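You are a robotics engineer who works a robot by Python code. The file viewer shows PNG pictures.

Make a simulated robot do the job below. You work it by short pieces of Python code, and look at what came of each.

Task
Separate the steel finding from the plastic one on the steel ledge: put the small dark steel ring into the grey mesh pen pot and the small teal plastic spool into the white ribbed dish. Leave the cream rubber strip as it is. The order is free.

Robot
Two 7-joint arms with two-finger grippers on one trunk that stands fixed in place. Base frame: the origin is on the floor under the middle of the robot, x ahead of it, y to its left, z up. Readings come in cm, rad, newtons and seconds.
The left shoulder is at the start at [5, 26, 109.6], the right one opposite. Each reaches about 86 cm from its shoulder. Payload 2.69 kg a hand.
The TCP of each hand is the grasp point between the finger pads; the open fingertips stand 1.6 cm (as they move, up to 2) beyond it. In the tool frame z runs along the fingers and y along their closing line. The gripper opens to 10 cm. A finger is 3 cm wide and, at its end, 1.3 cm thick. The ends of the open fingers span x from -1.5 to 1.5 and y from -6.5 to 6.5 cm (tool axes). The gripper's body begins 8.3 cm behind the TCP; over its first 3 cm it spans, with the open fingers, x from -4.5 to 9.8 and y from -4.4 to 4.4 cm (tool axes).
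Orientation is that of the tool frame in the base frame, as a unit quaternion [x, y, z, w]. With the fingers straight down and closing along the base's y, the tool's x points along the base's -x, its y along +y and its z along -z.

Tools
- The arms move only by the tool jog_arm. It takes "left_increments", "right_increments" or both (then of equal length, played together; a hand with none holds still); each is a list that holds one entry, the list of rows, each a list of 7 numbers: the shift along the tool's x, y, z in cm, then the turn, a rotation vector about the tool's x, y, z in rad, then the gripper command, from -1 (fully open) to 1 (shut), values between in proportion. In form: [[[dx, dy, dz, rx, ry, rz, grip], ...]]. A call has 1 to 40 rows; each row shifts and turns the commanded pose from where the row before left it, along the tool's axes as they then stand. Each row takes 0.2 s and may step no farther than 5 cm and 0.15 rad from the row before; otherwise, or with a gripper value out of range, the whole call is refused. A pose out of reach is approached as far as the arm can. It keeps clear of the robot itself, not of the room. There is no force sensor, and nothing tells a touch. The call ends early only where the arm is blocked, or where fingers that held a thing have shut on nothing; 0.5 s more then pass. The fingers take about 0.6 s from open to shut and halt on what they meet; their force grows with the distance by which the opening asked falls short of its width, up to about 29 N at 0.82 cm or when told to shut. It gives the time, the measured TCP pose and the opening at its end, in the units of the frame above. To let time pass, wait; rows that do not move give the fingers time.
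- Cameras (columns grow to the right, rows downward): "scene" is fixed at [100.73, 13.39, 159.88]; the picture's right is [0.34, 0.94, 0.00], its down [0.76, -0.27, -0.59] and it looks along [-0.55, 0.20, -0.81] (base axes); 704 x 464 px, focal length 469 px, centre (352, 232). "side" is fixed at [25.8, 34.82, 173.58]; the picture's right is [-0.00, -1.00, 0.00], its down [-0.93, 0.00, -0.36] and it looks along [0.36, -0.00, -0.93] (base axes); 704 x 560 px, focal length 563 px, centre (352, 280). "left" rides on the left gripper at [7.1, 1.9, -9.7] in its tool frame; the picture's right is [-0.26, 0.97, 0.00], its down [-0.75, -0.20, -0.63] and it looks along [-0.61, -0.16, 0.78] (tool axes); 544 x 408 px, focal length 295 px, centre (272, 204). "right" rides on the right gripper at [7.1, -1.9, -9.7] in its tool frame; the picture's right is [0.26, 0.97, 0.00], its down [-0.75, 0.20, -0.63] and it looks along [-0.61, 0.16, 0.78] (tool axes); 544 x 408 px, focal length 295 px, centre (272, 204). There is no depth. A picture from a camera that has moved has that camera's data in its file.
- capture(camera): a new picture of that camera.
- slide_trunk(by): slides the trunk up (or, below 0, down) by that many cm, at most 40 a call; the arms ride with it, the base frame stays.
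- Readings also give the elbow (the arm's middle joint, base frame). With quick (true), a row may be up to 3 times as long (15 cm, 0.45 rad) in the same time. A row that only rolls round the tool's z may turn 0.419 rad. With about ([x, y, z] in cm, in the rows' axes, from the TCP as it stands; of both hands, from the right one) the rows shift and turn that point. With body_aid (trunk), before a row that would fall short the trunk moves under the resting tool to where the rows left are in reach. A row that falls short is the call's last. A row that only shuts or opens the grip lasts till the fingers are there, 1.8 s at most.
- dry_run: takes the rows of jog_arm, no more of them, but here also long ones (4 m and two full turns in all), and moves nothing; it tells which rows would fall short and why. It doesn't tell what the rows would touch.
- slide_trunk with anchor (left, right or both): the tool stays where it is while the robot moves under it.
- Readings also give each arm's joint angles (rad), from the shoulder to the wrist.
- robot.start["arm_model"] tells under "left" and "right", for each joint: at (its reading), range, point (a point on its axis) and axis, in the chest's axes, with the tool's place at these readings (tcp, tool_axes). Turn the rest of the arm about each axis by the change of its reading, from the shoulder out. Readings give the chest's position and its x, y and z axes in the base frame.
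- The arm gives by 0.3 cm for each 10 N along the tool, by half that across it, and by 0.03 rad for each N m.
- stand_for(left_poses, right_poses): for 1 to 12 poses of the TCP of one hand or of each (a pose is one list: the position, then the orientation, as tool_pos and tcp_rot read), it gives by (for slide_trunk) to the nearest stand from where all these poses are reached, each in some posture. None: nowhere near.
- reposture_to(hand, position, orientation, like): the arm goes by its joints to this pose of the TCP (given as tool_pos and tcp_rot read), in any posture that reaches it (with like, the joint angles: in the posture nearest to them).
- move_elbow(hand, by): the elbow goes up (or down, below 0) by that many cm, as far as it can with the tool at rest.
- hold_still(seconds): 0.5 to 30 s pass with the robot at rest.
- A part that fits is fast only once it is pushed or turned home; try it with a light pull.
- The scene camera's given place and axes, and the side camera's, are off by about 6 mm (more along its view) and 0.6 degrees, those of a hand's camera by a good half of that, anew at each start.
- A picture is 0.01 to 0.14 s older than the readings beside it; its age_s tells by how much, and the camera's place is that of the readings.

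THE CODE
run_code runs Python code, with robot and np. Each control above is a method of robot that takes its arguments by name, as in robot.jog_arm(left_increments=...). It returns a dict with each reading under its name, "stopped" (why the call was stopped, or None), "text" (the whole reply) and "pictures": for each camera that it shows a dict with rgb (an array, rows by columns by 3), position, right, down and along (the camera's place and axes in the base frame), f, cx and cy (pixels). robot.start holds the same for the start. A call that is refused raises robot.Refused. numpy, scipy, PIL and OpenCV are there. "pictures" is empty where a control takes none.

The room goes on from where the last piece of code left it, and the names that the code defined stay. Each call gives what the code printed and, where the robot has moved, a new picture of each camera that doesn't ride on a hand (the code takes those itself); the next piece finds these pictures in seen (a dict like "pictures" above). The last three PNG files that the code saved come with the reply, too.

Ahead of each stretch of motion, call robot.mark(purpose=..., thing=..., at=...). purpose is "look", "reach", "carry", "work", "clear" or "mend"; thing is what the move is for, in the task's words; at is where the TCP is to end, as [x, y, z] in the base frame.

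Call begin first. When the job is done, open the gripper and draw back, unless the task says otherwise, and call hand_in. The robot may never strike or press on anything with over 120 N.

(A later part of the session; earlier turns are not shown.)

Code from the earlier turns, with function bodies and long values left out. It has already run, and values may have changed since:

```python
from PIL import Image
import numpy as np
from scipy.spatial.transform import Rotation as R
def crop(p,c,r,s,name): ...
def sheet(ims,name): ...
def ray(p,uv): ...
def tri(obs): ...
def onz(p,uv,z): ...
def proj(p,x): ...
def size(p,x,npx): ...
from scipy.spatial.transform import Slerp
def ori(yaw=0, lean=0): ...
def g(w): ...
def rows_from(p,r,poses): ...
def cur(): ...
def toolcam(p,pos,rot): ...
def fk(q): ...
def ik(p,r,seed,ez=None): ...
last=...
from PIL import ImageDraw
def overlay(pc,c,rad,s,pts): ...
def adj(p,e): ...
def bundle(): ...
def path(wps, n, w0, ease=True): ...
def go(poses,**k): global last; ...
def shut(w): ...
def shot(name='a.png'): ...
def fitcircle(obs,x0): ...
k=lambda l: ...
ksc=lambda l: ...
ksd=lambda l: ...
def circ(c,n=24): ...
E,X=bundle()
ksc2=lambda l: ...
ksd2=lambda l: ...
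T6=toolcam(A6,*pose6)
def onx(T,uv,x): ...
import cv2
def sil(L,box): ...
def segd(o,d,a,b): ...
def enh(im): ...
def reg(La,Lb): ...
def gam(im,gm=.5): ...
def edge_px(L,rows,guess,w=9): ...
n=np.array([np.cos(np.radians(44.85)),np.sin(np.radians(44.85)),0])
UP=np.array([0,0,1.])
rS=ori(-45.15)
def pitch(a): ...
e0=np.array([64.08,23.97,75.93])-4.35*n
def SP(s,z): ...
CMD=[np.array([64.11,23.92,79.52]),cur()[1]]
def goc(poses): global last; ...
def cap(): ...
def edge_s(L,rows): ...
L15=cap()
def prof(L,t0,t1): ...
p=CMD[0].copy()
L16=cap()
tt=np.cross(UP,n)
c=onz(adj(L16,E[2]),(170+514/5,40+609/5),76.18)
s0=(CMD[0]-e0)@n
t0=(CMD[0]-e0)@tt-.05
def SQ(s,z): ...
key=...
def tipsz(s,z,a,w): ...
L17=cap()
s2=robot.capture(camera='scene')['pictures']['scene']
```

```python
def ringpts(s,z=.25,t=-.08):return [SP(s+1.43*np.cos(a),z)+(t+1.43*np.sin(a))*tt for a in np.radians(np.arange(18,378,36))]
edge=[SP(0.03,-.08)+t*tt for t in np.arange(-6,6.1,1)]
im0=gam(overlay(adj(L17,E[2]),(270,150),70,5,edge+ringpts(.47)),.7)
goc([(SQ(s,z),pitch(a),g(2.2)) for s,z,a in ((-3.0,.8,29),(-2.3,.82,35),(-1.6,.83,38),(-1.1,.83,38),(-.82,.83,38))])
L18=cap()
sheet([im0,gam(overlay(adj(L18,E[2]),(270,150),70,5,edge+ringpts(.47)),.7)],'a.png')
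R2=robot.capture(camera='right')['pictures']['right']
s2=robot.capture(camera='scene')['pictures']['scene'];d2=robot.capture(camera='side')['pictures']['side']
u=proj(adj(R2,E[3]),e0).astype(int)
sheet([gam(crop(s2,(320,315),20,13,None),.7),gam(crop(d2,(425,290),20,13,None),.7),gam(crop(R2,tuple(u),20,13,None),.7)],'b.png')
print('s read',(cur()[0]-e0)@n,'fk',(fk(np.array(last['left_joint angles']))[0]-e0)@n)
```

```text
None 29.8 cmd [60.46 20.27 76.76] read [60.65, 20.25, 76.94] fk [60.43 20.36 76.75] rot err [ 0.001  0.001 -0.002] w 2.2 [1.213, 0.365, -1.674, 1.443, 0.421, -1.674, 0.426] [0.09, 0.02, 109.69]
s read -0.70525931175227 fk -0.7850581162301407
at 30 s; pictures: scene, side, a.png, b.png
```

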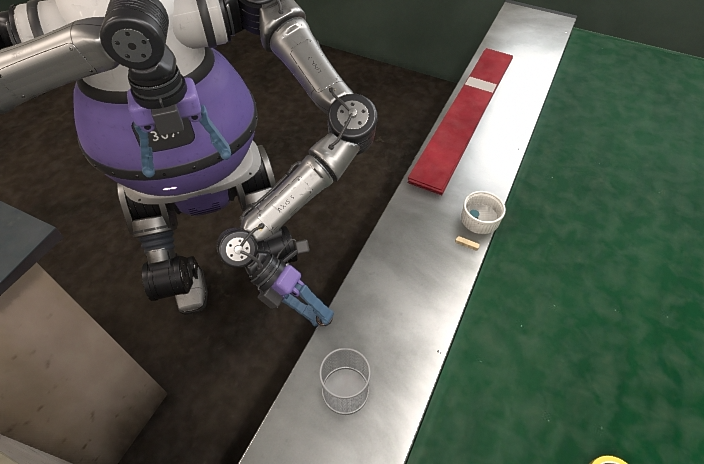

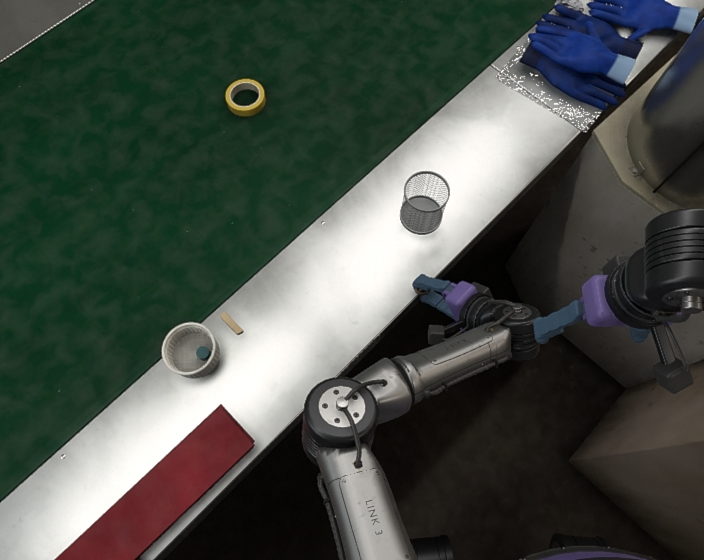

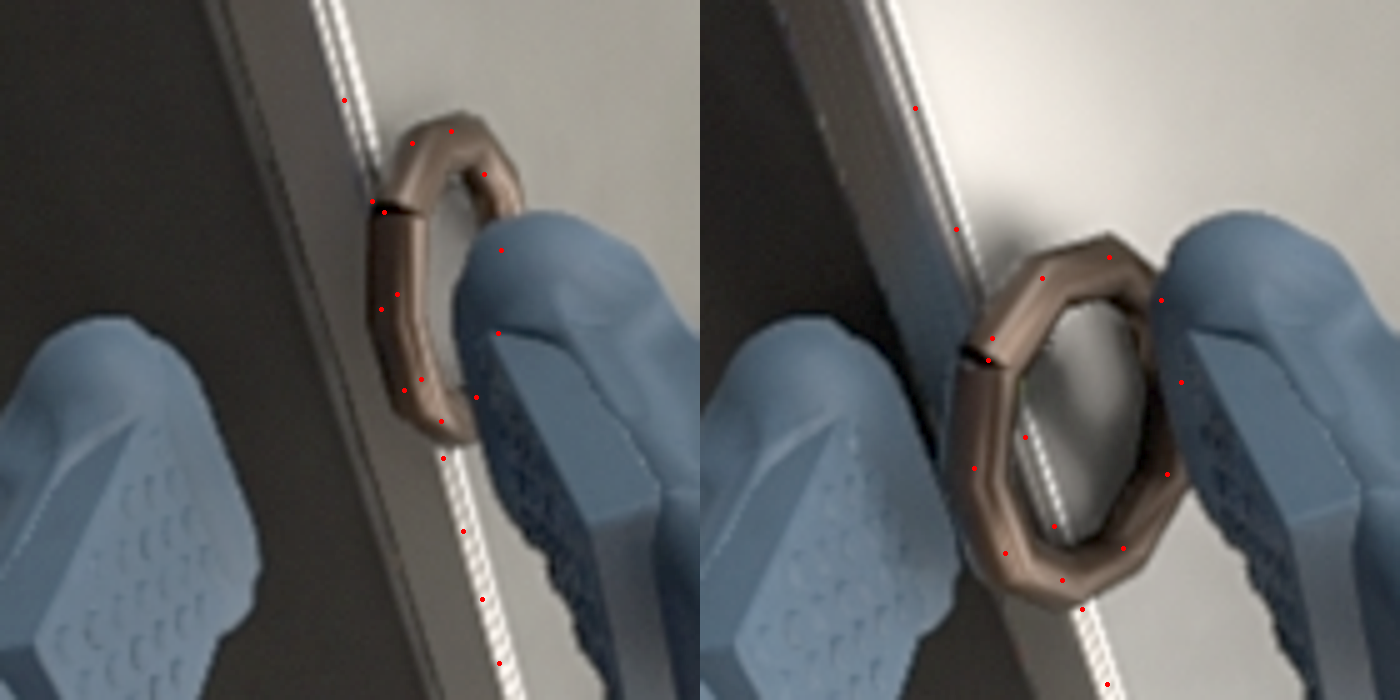

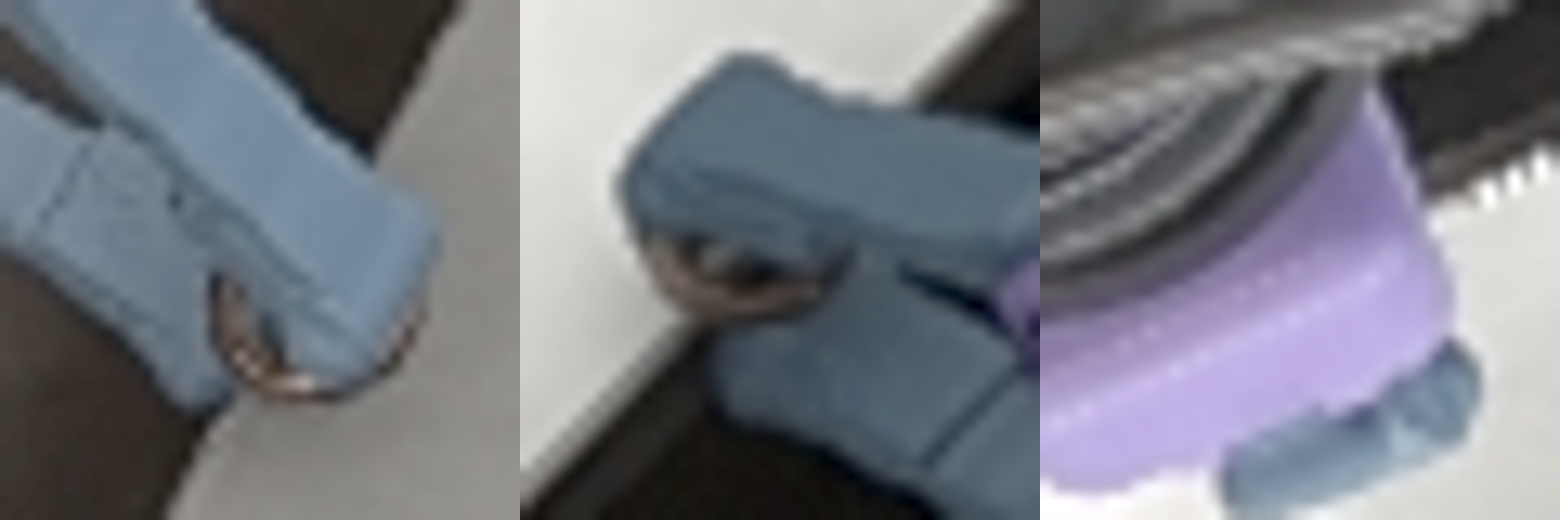

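```python
robot.mark(purpose='mend',thing='small dark steel ring',at=SQ(-.78,2.4).tolist())
goc([(SQ(s,z),pitch(38),g(2.2)) for s,z in ((-.82,1.15),(-.82,1.6),(-.81,2.05),(-.78,2.4))])
L19=cap()
sheet([gam(crop(L18,(270,150),70,5,None),.7),gam(crop(L19,(270,150),70,5,None),.7)],'a.png')
s2=robot.capture(camera='scene')['pictures']['scene'];d2=robot.capture(camera='side')['pictures']['side']
sheet([gam(crop(s2,(320,315),20,13,None),.7),gam(crop(d2,(425,290),20,13,None),.7)],'b.png')
print('s read',(cur()[0]-e0)@n,'fk',(fk(np.array(last['left_joint angles']))[0]-e0)@n)
```

```text
None 30.9 cmd [60.49 20.3  78.33] read [60.52, 20.33, 78.45] fk [60.36 20.25 78.32] rot err [-0.003  0.001 -0.002] w 2.2 [1.248, 0.375, -1.681, 1.477, 0.449, -1.693, 0.424] [0.09, 0.02, 109.7]
s read -0.7410032814638391 fk -0.9086458960675731
at 31 s; pictures: scene, side, a.png, b.png
```

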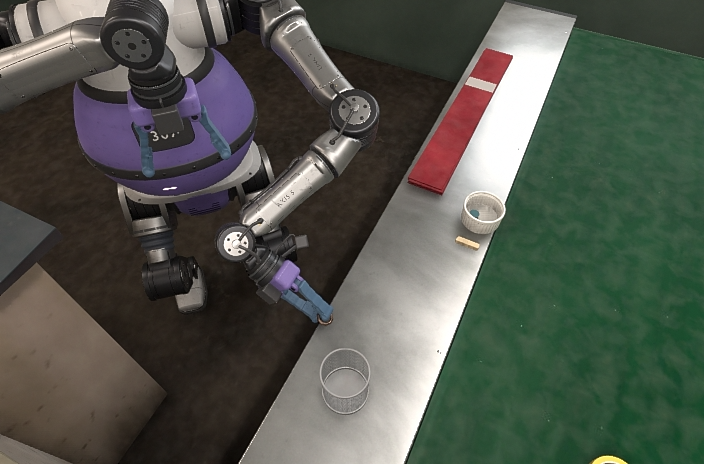

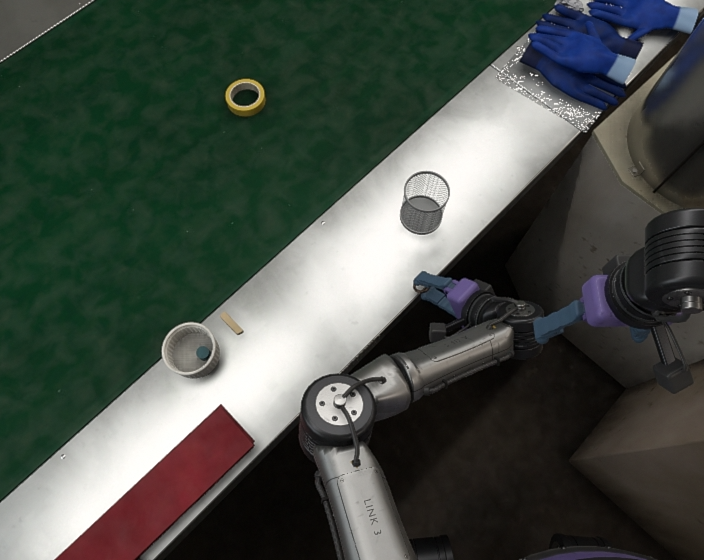

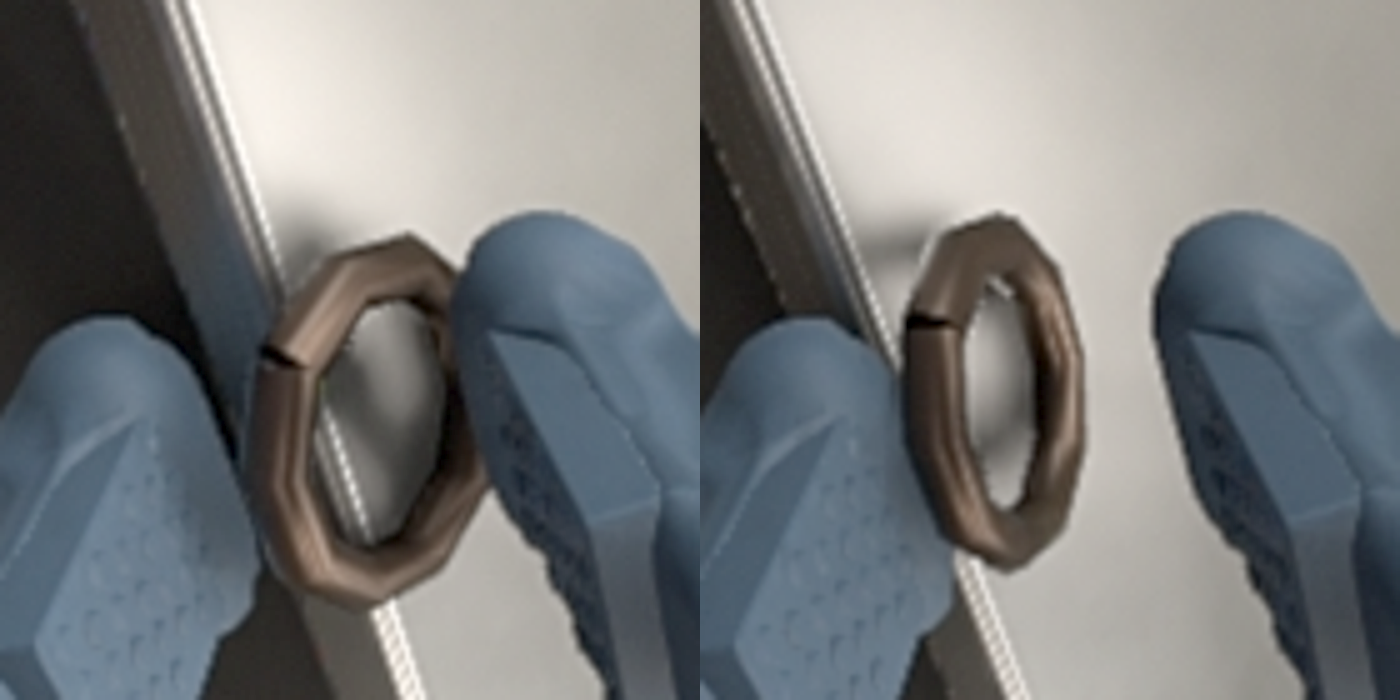

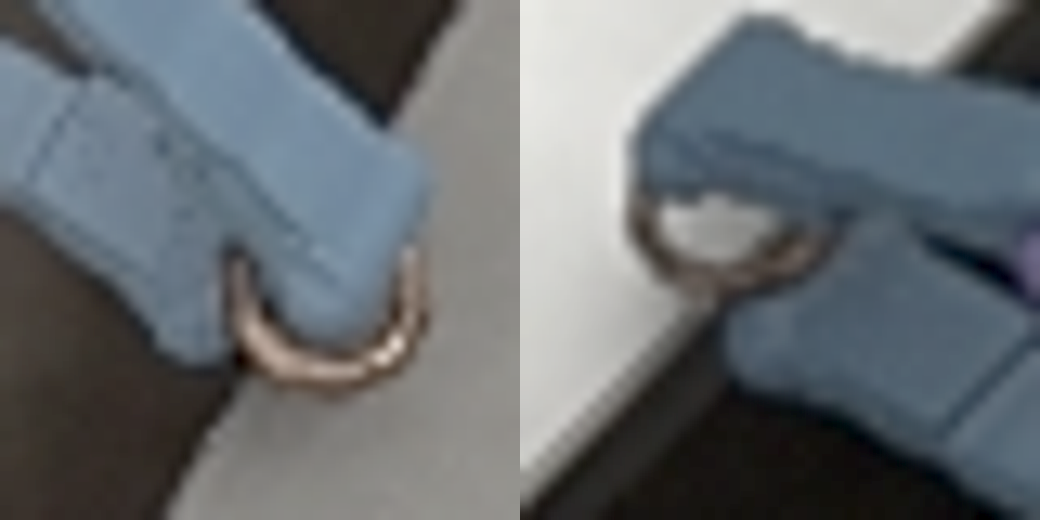

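```python
for x in (1.05,1.157,1.25):
    print(x,'split L18',onx(T6,(257.2,152),x),'L19',onx(T6,(245.6,144.6),x),'flat on ledge L16',onx(T6,(170+371/5,40+527/5),x))
for x in (.44,-.44): print(onx(T6,(200+233/5,80+(420 if x>0 else 505)/5),x))
for x in (.72,):print('balls',onx(T6,(200+103/5,80+403/5),x),onx(T6,(200+552/5,80+310/5),x))
A=adj(L19,E[2])
def tilted(b,sp=1.83,t=-.08):
    b=np.radians(b);return [SP(sp-(1.36-1.43*np.cos(a))*np.cos(b),.25+(1.36-1.43*np.cos(a))*np.sin(b))+(t+1.43*np.sin(a))*tt for a in np.radians(np.arange(18,378,36))]
sheet([gam(overlay(A,(260,155),45,6,tilted(b,sp)),.7) for b,sp in ((20,1.83),(24,1.83),(20,2.1))],'a.png')
print([cur()[1].inv().apply(x-cur()[0]).round(2) for x in tilted(22)[3:6]])
```

```text
1.05 split L18 [ 1.05 -0.31  1.2 ] L19 [ 1.05 -0.89  2.14] flat on ledge L16 [ 1.05 -0.95  2.1 ]
1.157 split L18 [ 1.16 -0.27  0.99] L19 [ 1.16 -0.84  1.92] flat on ledge L16 [ 1.16 -0.9   1.87]
1.25 split L18 [ 1.25 -0.23  0.81] L19 [ 1.25 -0.79  1.72] flat on ledge L16 [ 1.25 -0.85  1.68]
[ 0.44 -1.    1.51]
[-0.44 -1.3   1.54]
balls [ 0.72 -2.17  1.87] [0.72 1.91 1.58]
[array([ 1.15, -0.81,  1.31]), array([ 0.43, -0.96,  0.81]), array([-0.45, -0.96,  0.81])]
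at 31 s; pictures: a.png
```

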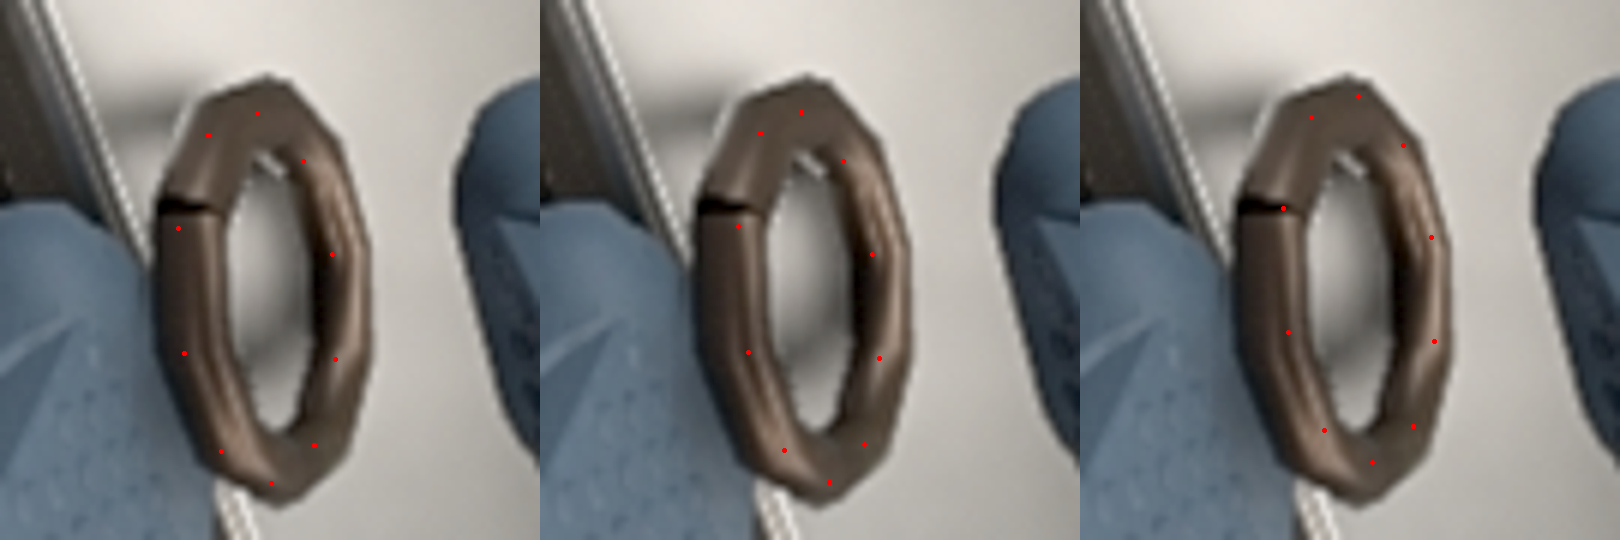

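```python
def avg(cam,N=6):
    ps=[robot.capture(camera=cam)['pictures'][cam] for _ in range(N)]
    q=dict(ps[0]);q['rgb']=np.mean([p['rgb'] for p in ps],0).astype(np.uint8);return q
s3,d3=avg('scene',3),avg('side',3)
pp,rr=cur()
def ov2(pc,c,rad,s,balls):
    im=gam(crop(pc,c,rad,s,None),.7);dr=ImageDraw.Draw(im)
    for x,r_,col in balls:
        u=(proj(pc,x)-np.array(c)+rad)*s;q=r_*pc['f']/((x-pc['position'])@pc['along'])*s
        dr.ellipse([u[0]-q,u[1]-q,u[0]+q,u[1]+q],outline=col)
    return im
balls=[(pp+rr.apply([a,b,1.2]),.78,(255,255,0) if b<0 else (0,255,0)) for a in(-.72,.72) for b in(-1.9,1.9)]+[(x,.25,(255,0,0)) for x in tilted(23,1.83)]+[(SP(-.06,-.1)+t*tt,.02,(255,0,255)) for t in np.arange(-4,4.1,.5)]
sheet([ov2(adj(s3,E[0]),(320,315),18,20,balls),ov2(adj(d3,E[1]),(425,287),18,20,balls)],'a.png')
sheet([gam(Image.fromarray(L18['rgb']).resize((816,612),Image.BICUBIC),.7),gam(Image.fromarray(L19['rgb']).resize((816,612),Image.BICUBIC),.7)],'b.png')
```

```text
at 31 s; pictures: a.png, b.png
```

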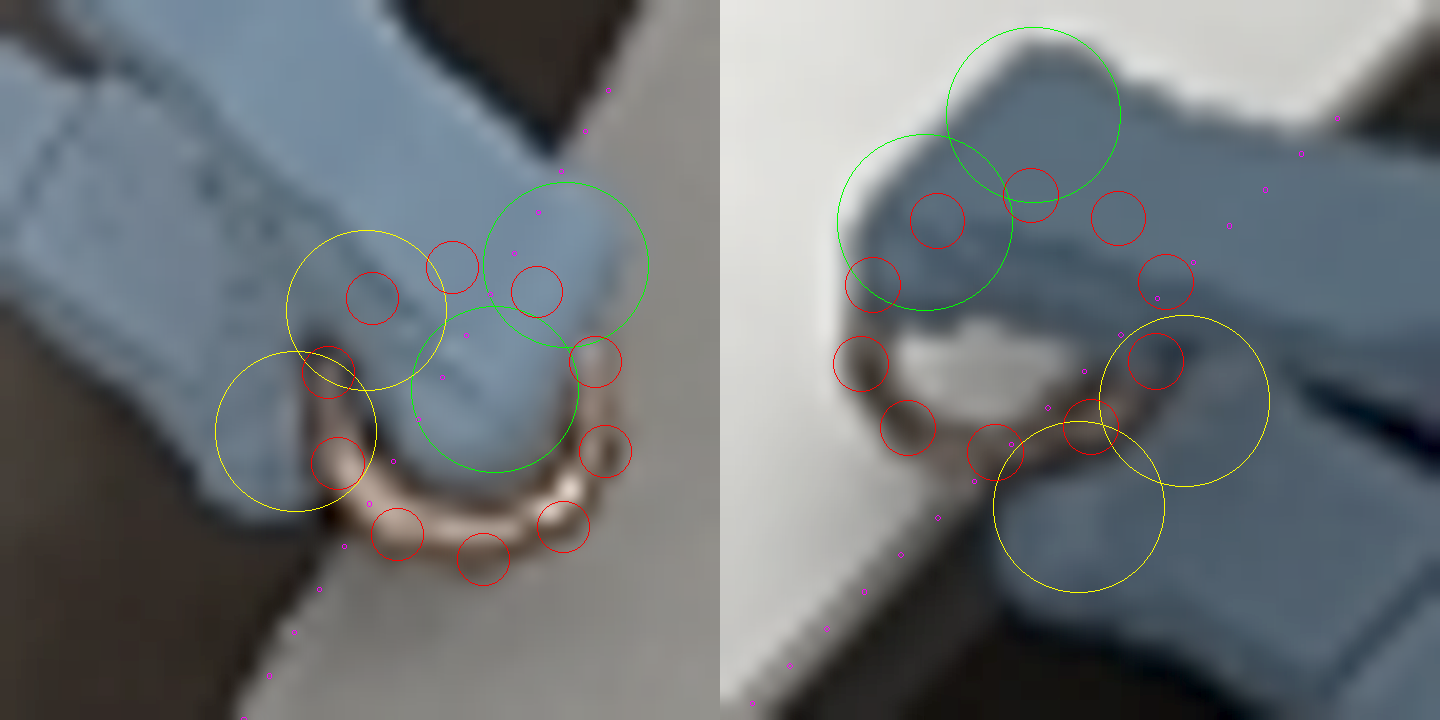

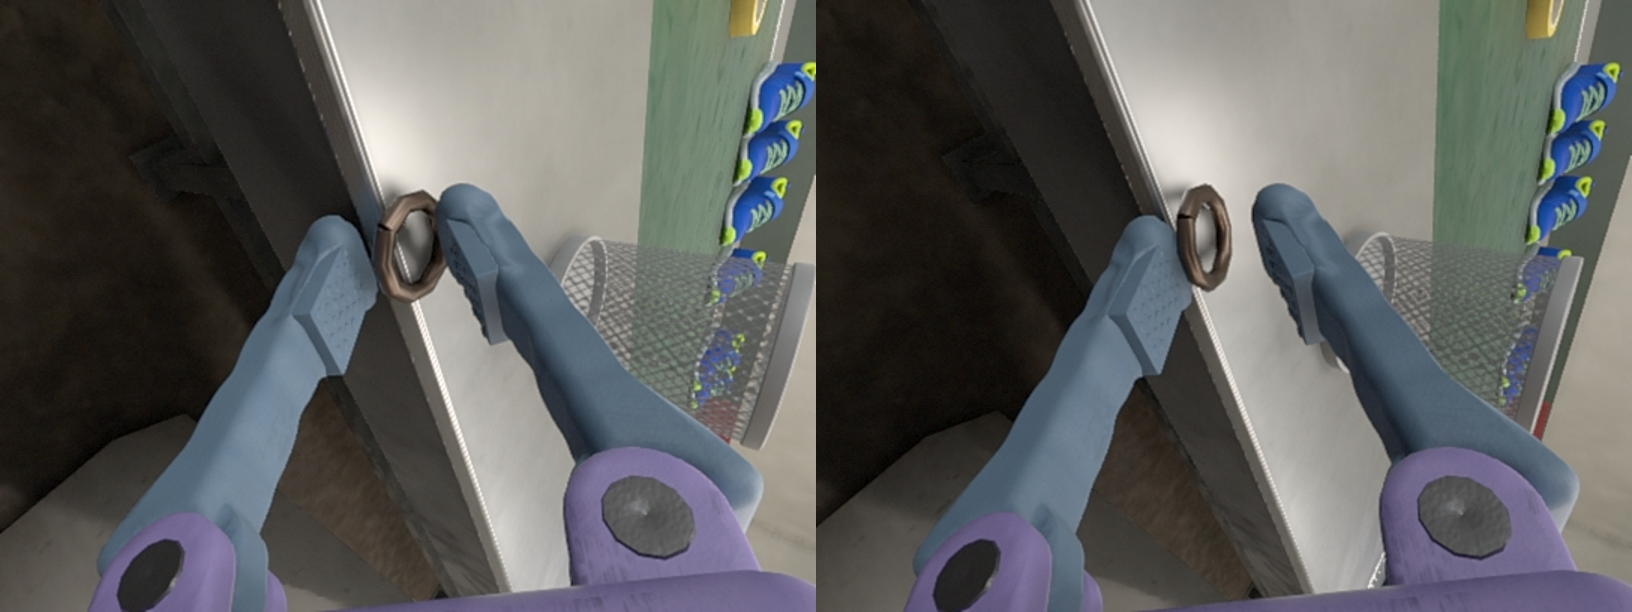

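```python
def stand(a,b,w):
    ar=np.radians(a);y=np.array([np.sin(ar),np.cos(ar)]);z=np.array([np.cos(ar),-np.sin(ar)])
    C=np.array([2.0,.25])-(2.72-b)*z-1.03*y;T=C+(w/2+.79)*y-1.1*z
    print(a,C.round(2),T.round(2));return (SQ(*T),pitch(a),g(w))
ps=[(SQ(-.72,2.52),pitch(38),g(1.6)),stand(39,.32,1.0),stand(44,.45,1.0),stand(51,.6,1.0),stand(58,.78,1.0),stand(63,.98,1.0),stand(65,1.15,1.0)]
robot.mark(purpose='mend',thing='small dark steel ring',at=ps[-1][0].tolist())
goc(ps)
L20=cap()
sheet([gam(crop(L19,(270,150),70,5,None),.7),gam(crop(L20,(270,150),70,5,None),.7)],'a.png')
s2=robot.capture(camera='scene')['pictures']['scene'];d2=robot.capture(camera='side')['pictures']['side']
sheet([gam(crop(s2,(322,315),20,16,None),.7),gam(crop(d2,(423,287),20,16,None),.7)],'b.png')
```

```text
39 [-0.51  0.96] [-0.56  2.65]
44 [-0.35  1.09] [-0.24  2.78]
51 [-0.13  1.25] [0.18 2.92]
58 [0.1  1.35] [0.61 2.97]
63 [0.29 1.33] [0.94 2.9 ]
65 [0.4  1.24] [1.11 2.78]
None 32.6 cmd [61.83 21.63 78.71] read [61.81, 21.44, 78.82] fk [61.74 21.62 78.72] rot err [0.002 0.004 0.001] w 1.02 [1.255, 0.457, -1.445, 1.349, 0.864, -1.546, 0.122] [0.09, 0.02, 109.7]
at 33 s; pictures: scene, side, a.png, b.png
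```

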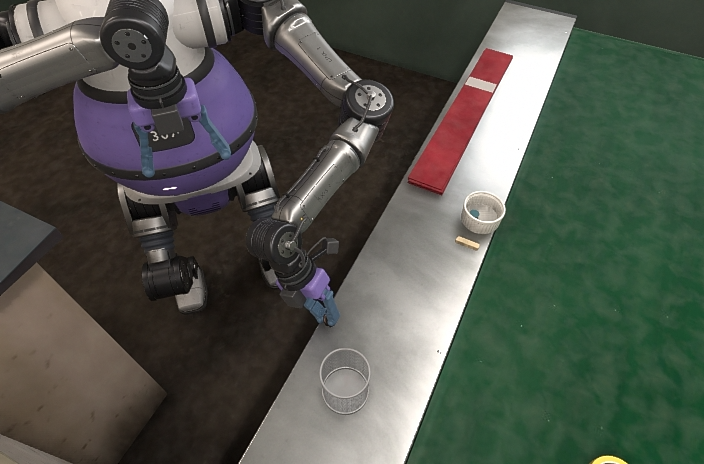

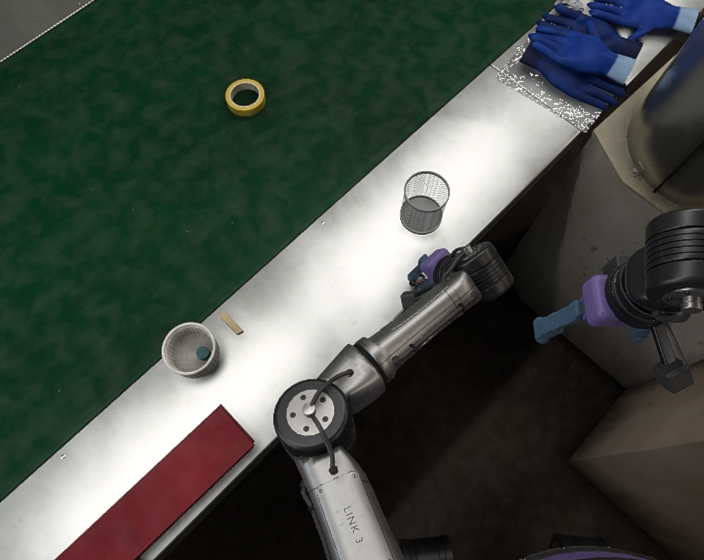

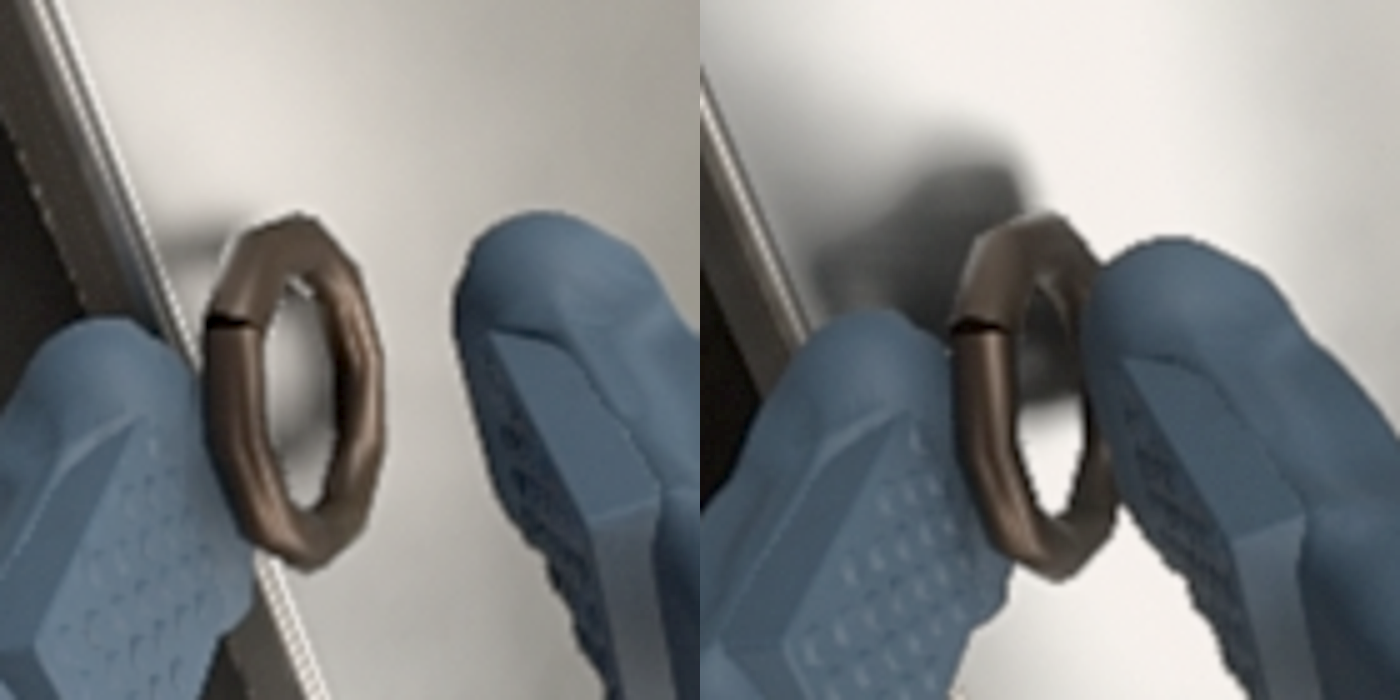

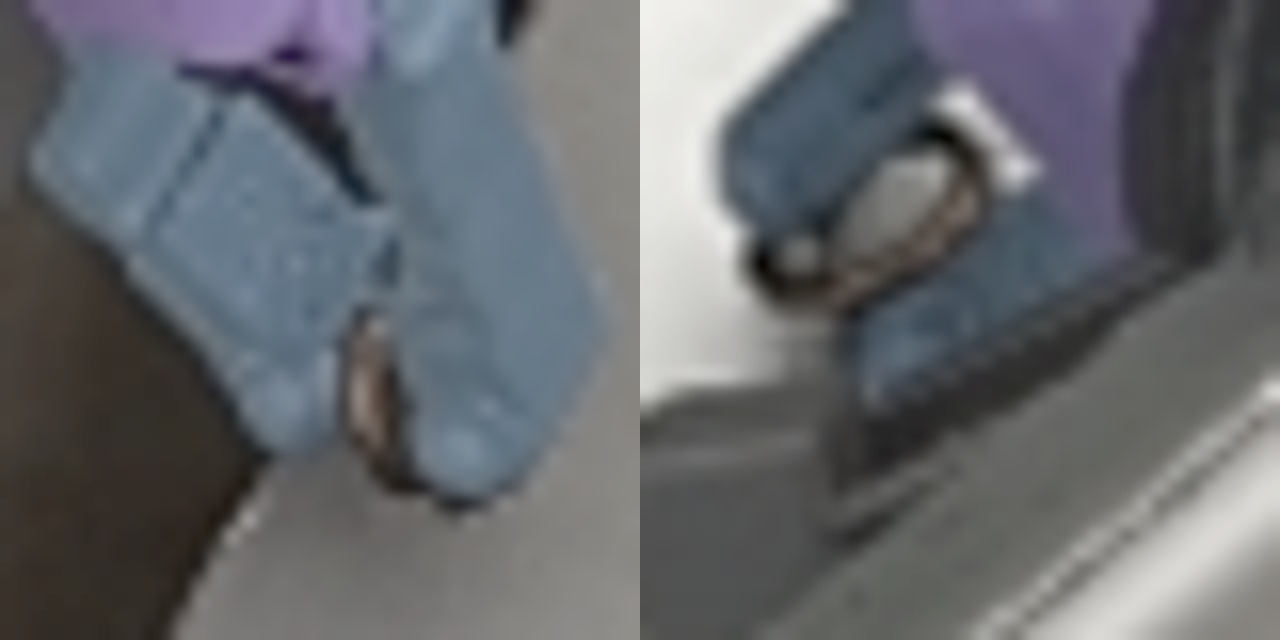

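```python
pp,rr=cur();A=adj(L20,E[2])
print(onx(T6,(200+279/5,80+327/5),1.157))
for b,sp in ((42,3.3),(45,3.2),(48,3.1)): print(b,[rr.inv().apply(x-pp).round(2) for x in tilted(b,sp)[3:5]])
sheet([gam(overlay(A,(268,155),45,6,tilted(b,sp)),.7) for b,sp in ((40,3.4),(43,3.3),(46,3.2))],'a.png')
balls=[(pp+rr.apply([a,b,1.1]),.78,(255,255,0) if b<0 else (0,255,0)) for a in(-.72,.72) for b in(-1.3,1.3)]+[(x,.25,(255,0,0)) for x in tilted(42,3.2)]
sheet([ov2(adj(s2,E[0]),(327,315),18,20,balls),ov2(adj(d2,E[1]),(420,282),18,20,balls)],'b.png')
```

```text
[ 1.16 -0.36  1.6 ]
42 [array([1.26, 0.15, 1.36]), array([ 0.55, -0.05,  0.88])]
45 [array([1.26, 0.17, 1.28]), array([ 0.55, -0.01,  0.79])]
48 [array([1.27, 0.18, 1.2 ]), array([0.55, 0.03, 0.7 ])]
at 33 s; pictures: a.png, b.png
```

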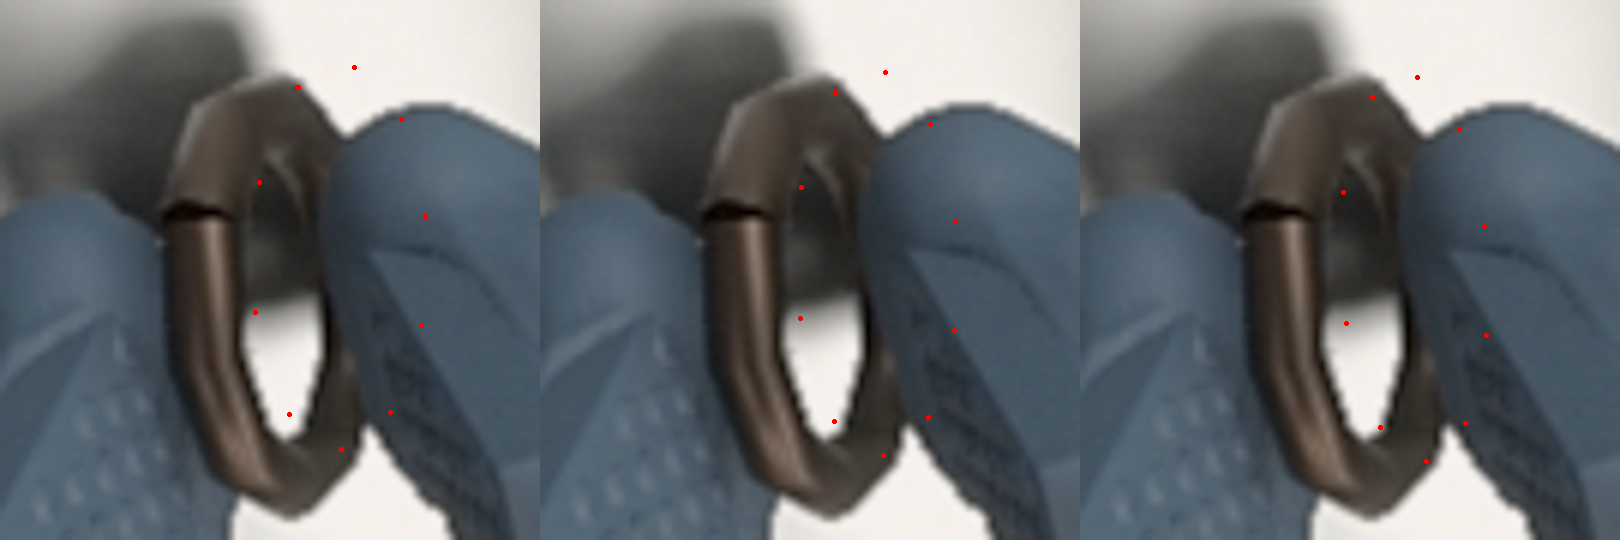

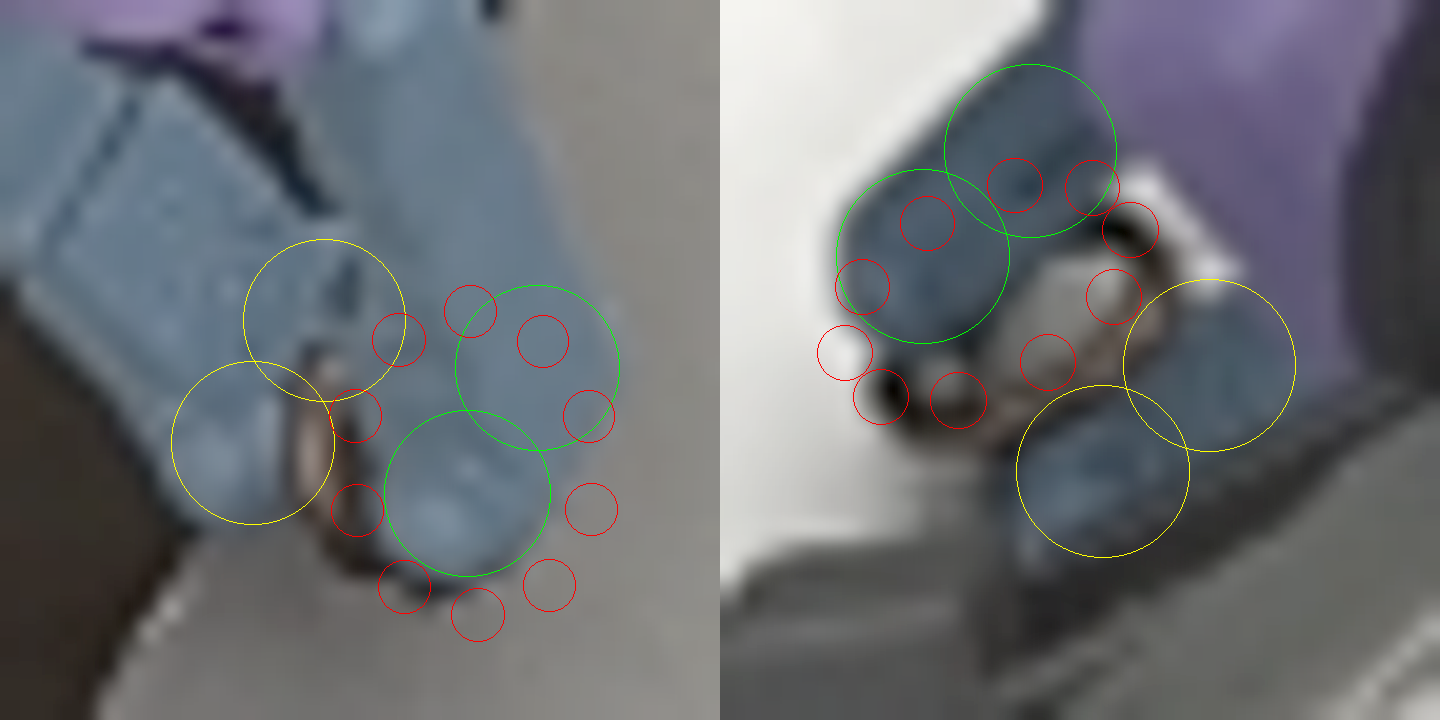

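```python
goc([(SQ(1.15,2.85),pitch(65),g(0.6)),(SQ(1.25,3.1),pitch(65),1.0),(SQ(1.25,3.1),pitch(65),1.0)])
L21=cap()
sheet([gam(crop(L20,(270,150),70,5,None),.7),gam(crop(L21,(270,150),70,5,None),.7)],'a.png')
s2=robot.capture(camera='scene')['pictures']['scene'];d2=robot.capture(camera='side')['pictures']['side']
sheet([gam(crop(s2,(322,315),20,16,None),.7),gam(crop(d2,(423,287),20,16,None),.7)],'b.png')
```

```text
None 34.0 cmd [61.93 21.73 79.03] read [61.89, 21.81, 79.07] fk [61.77 21.84 78.97] rot err [0.002 0.004 0.001] w 0.5 [1.258, 0.463, -1.442, 1.353, 0.867, -1.548, 0.117] [0.09, 0.02, 109.7]
at 34 s; pictures: scene, side, a.png, b.png
```

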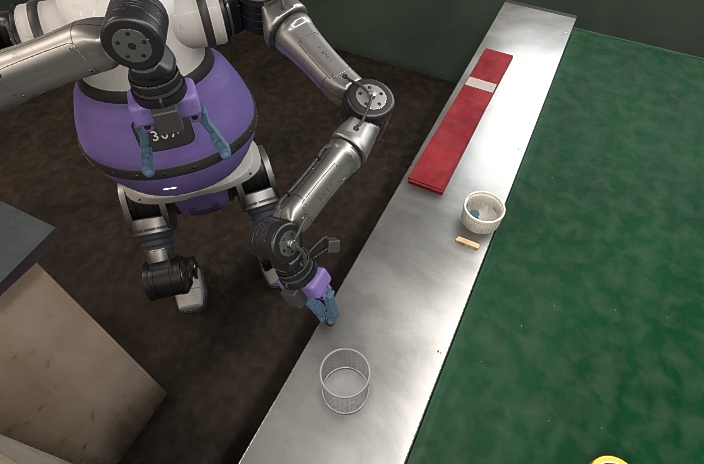

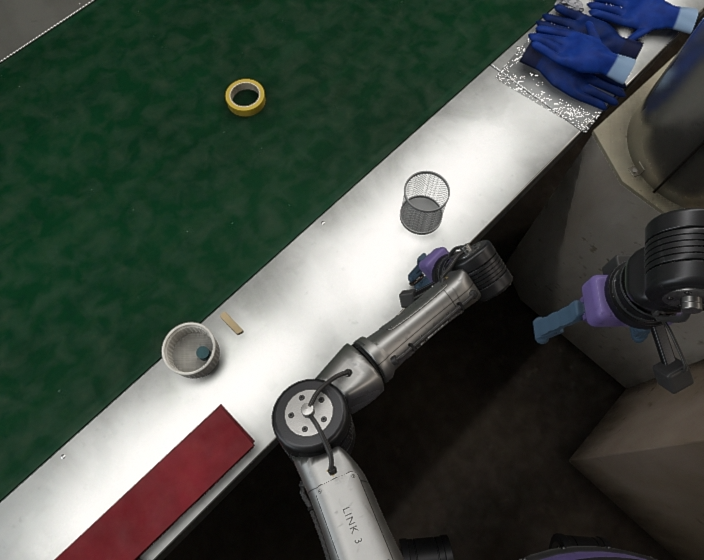

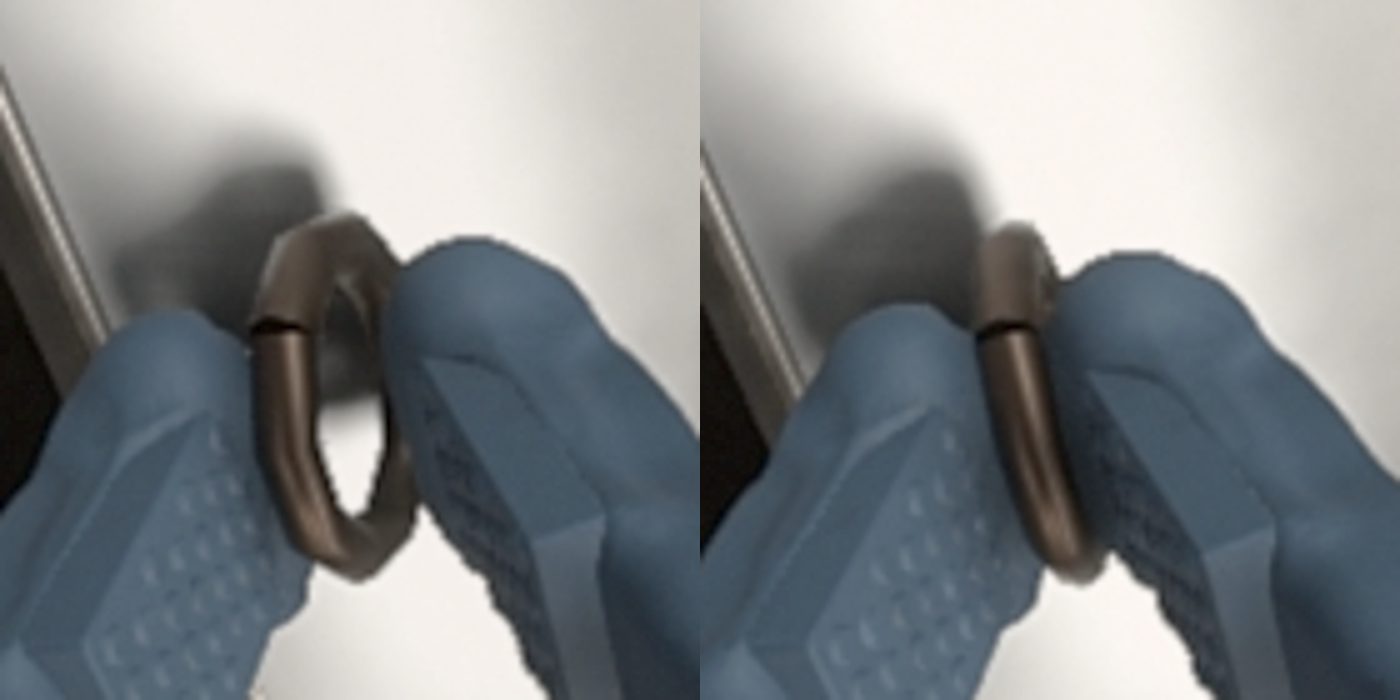

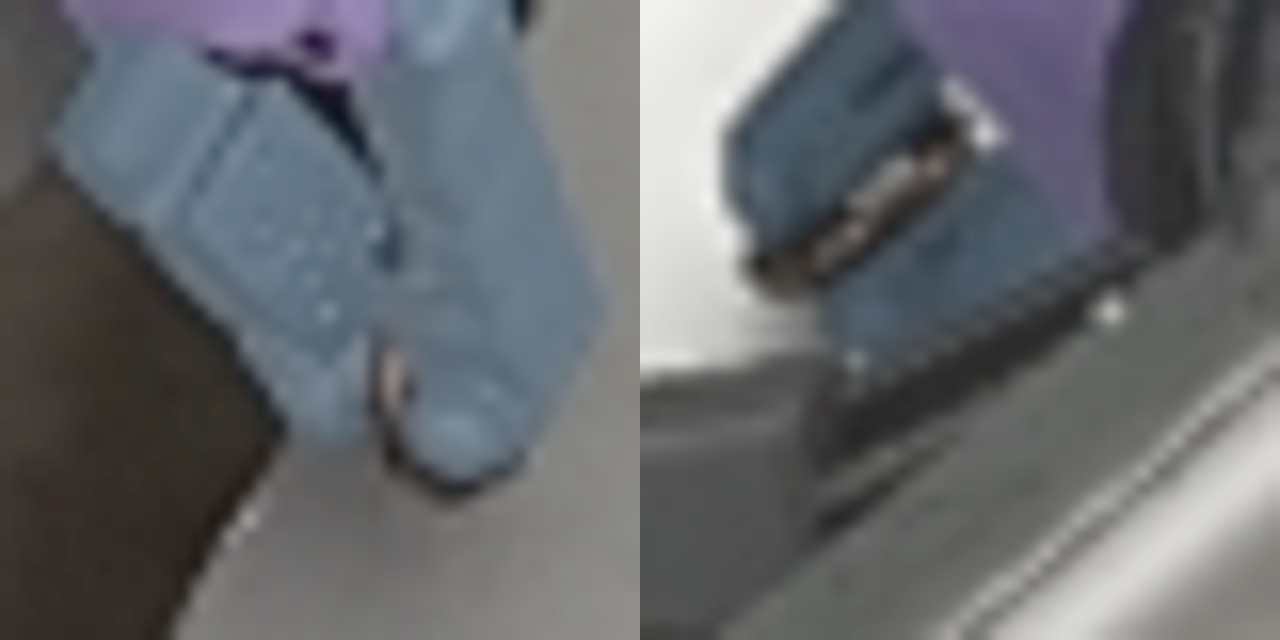

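```python
rP=ori(-4.5,21);zP=rP.apply([0,0,1]);rimc=np.array([75.75,20.6,85.7])
robot.mark(purpose='carry',thing='small dark steel ring into the grey mesh pen pot',at=(rimc+2*zP).tolist())
p,r=CMD[0].copy(),CMD[1]
goc([(p+[.2,.15,.5],r,1.0),(p+[.8,.5,1.8],r,1.0)])
L22=cap()
def pathc(wps,n_,w0):
    global last
    keep=last;last=dict(last,left_tool_pos=CMD[0].tolist(),left_tcp_rot=CMD[1].as_quat().tolist())
    o=path(wps,n_,w0);last=keep;return o
if not last['stopped'] and last['left_grip_width']>0.25:
    sl=Slerp([0,1],R.concatenate([r,rP]))
    ps=pathc([((64.6,22.4,86.5),sl(.35),0),((68.3,21.7,90.6),sl(.72),0),(rimc-5*zP,rP,0)],11,0)
    d=robot.dry_run(left_increments=[rows_from(*CMD,ps+[(rimc+2*zP,rP,1.0)])]);print(d['text'])
    if 'every row' in d['text']:
        goc(ps);L23=shot('b.png')
sheet([gam(crop(L21,(270,150),70,5,None),.7),gam(crop(L22,(270,150),70,5,None),.7)],'a.png')
```

```text
None 34.9 cmd [62.73 22.23 80.83] read [62.61, 22.31, 80.86] fk [62.66 22.34 80.81] rot err [0.002 0.004 0.001] w 0.5 [1.286, 0.463, -1.424, 1.333, 0.885, -1.564, 0.082] [0.1, 0.02, 109.7]
every row is in reach
None 37.5 cmd [73.96 20.74 90.37] read [74.03, 20.61, 90.47] fk [73.93 20.82 90.2 ] rot err [-0.006 -0.004  0.002] w 0.5 [1.405, 0.262, -1.117, 0.764, 1.026, -1.384, 0.358] [-0.02, 0.06, 109.64]
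at 37 s; pictures: scene, side, b.png, a.png
```

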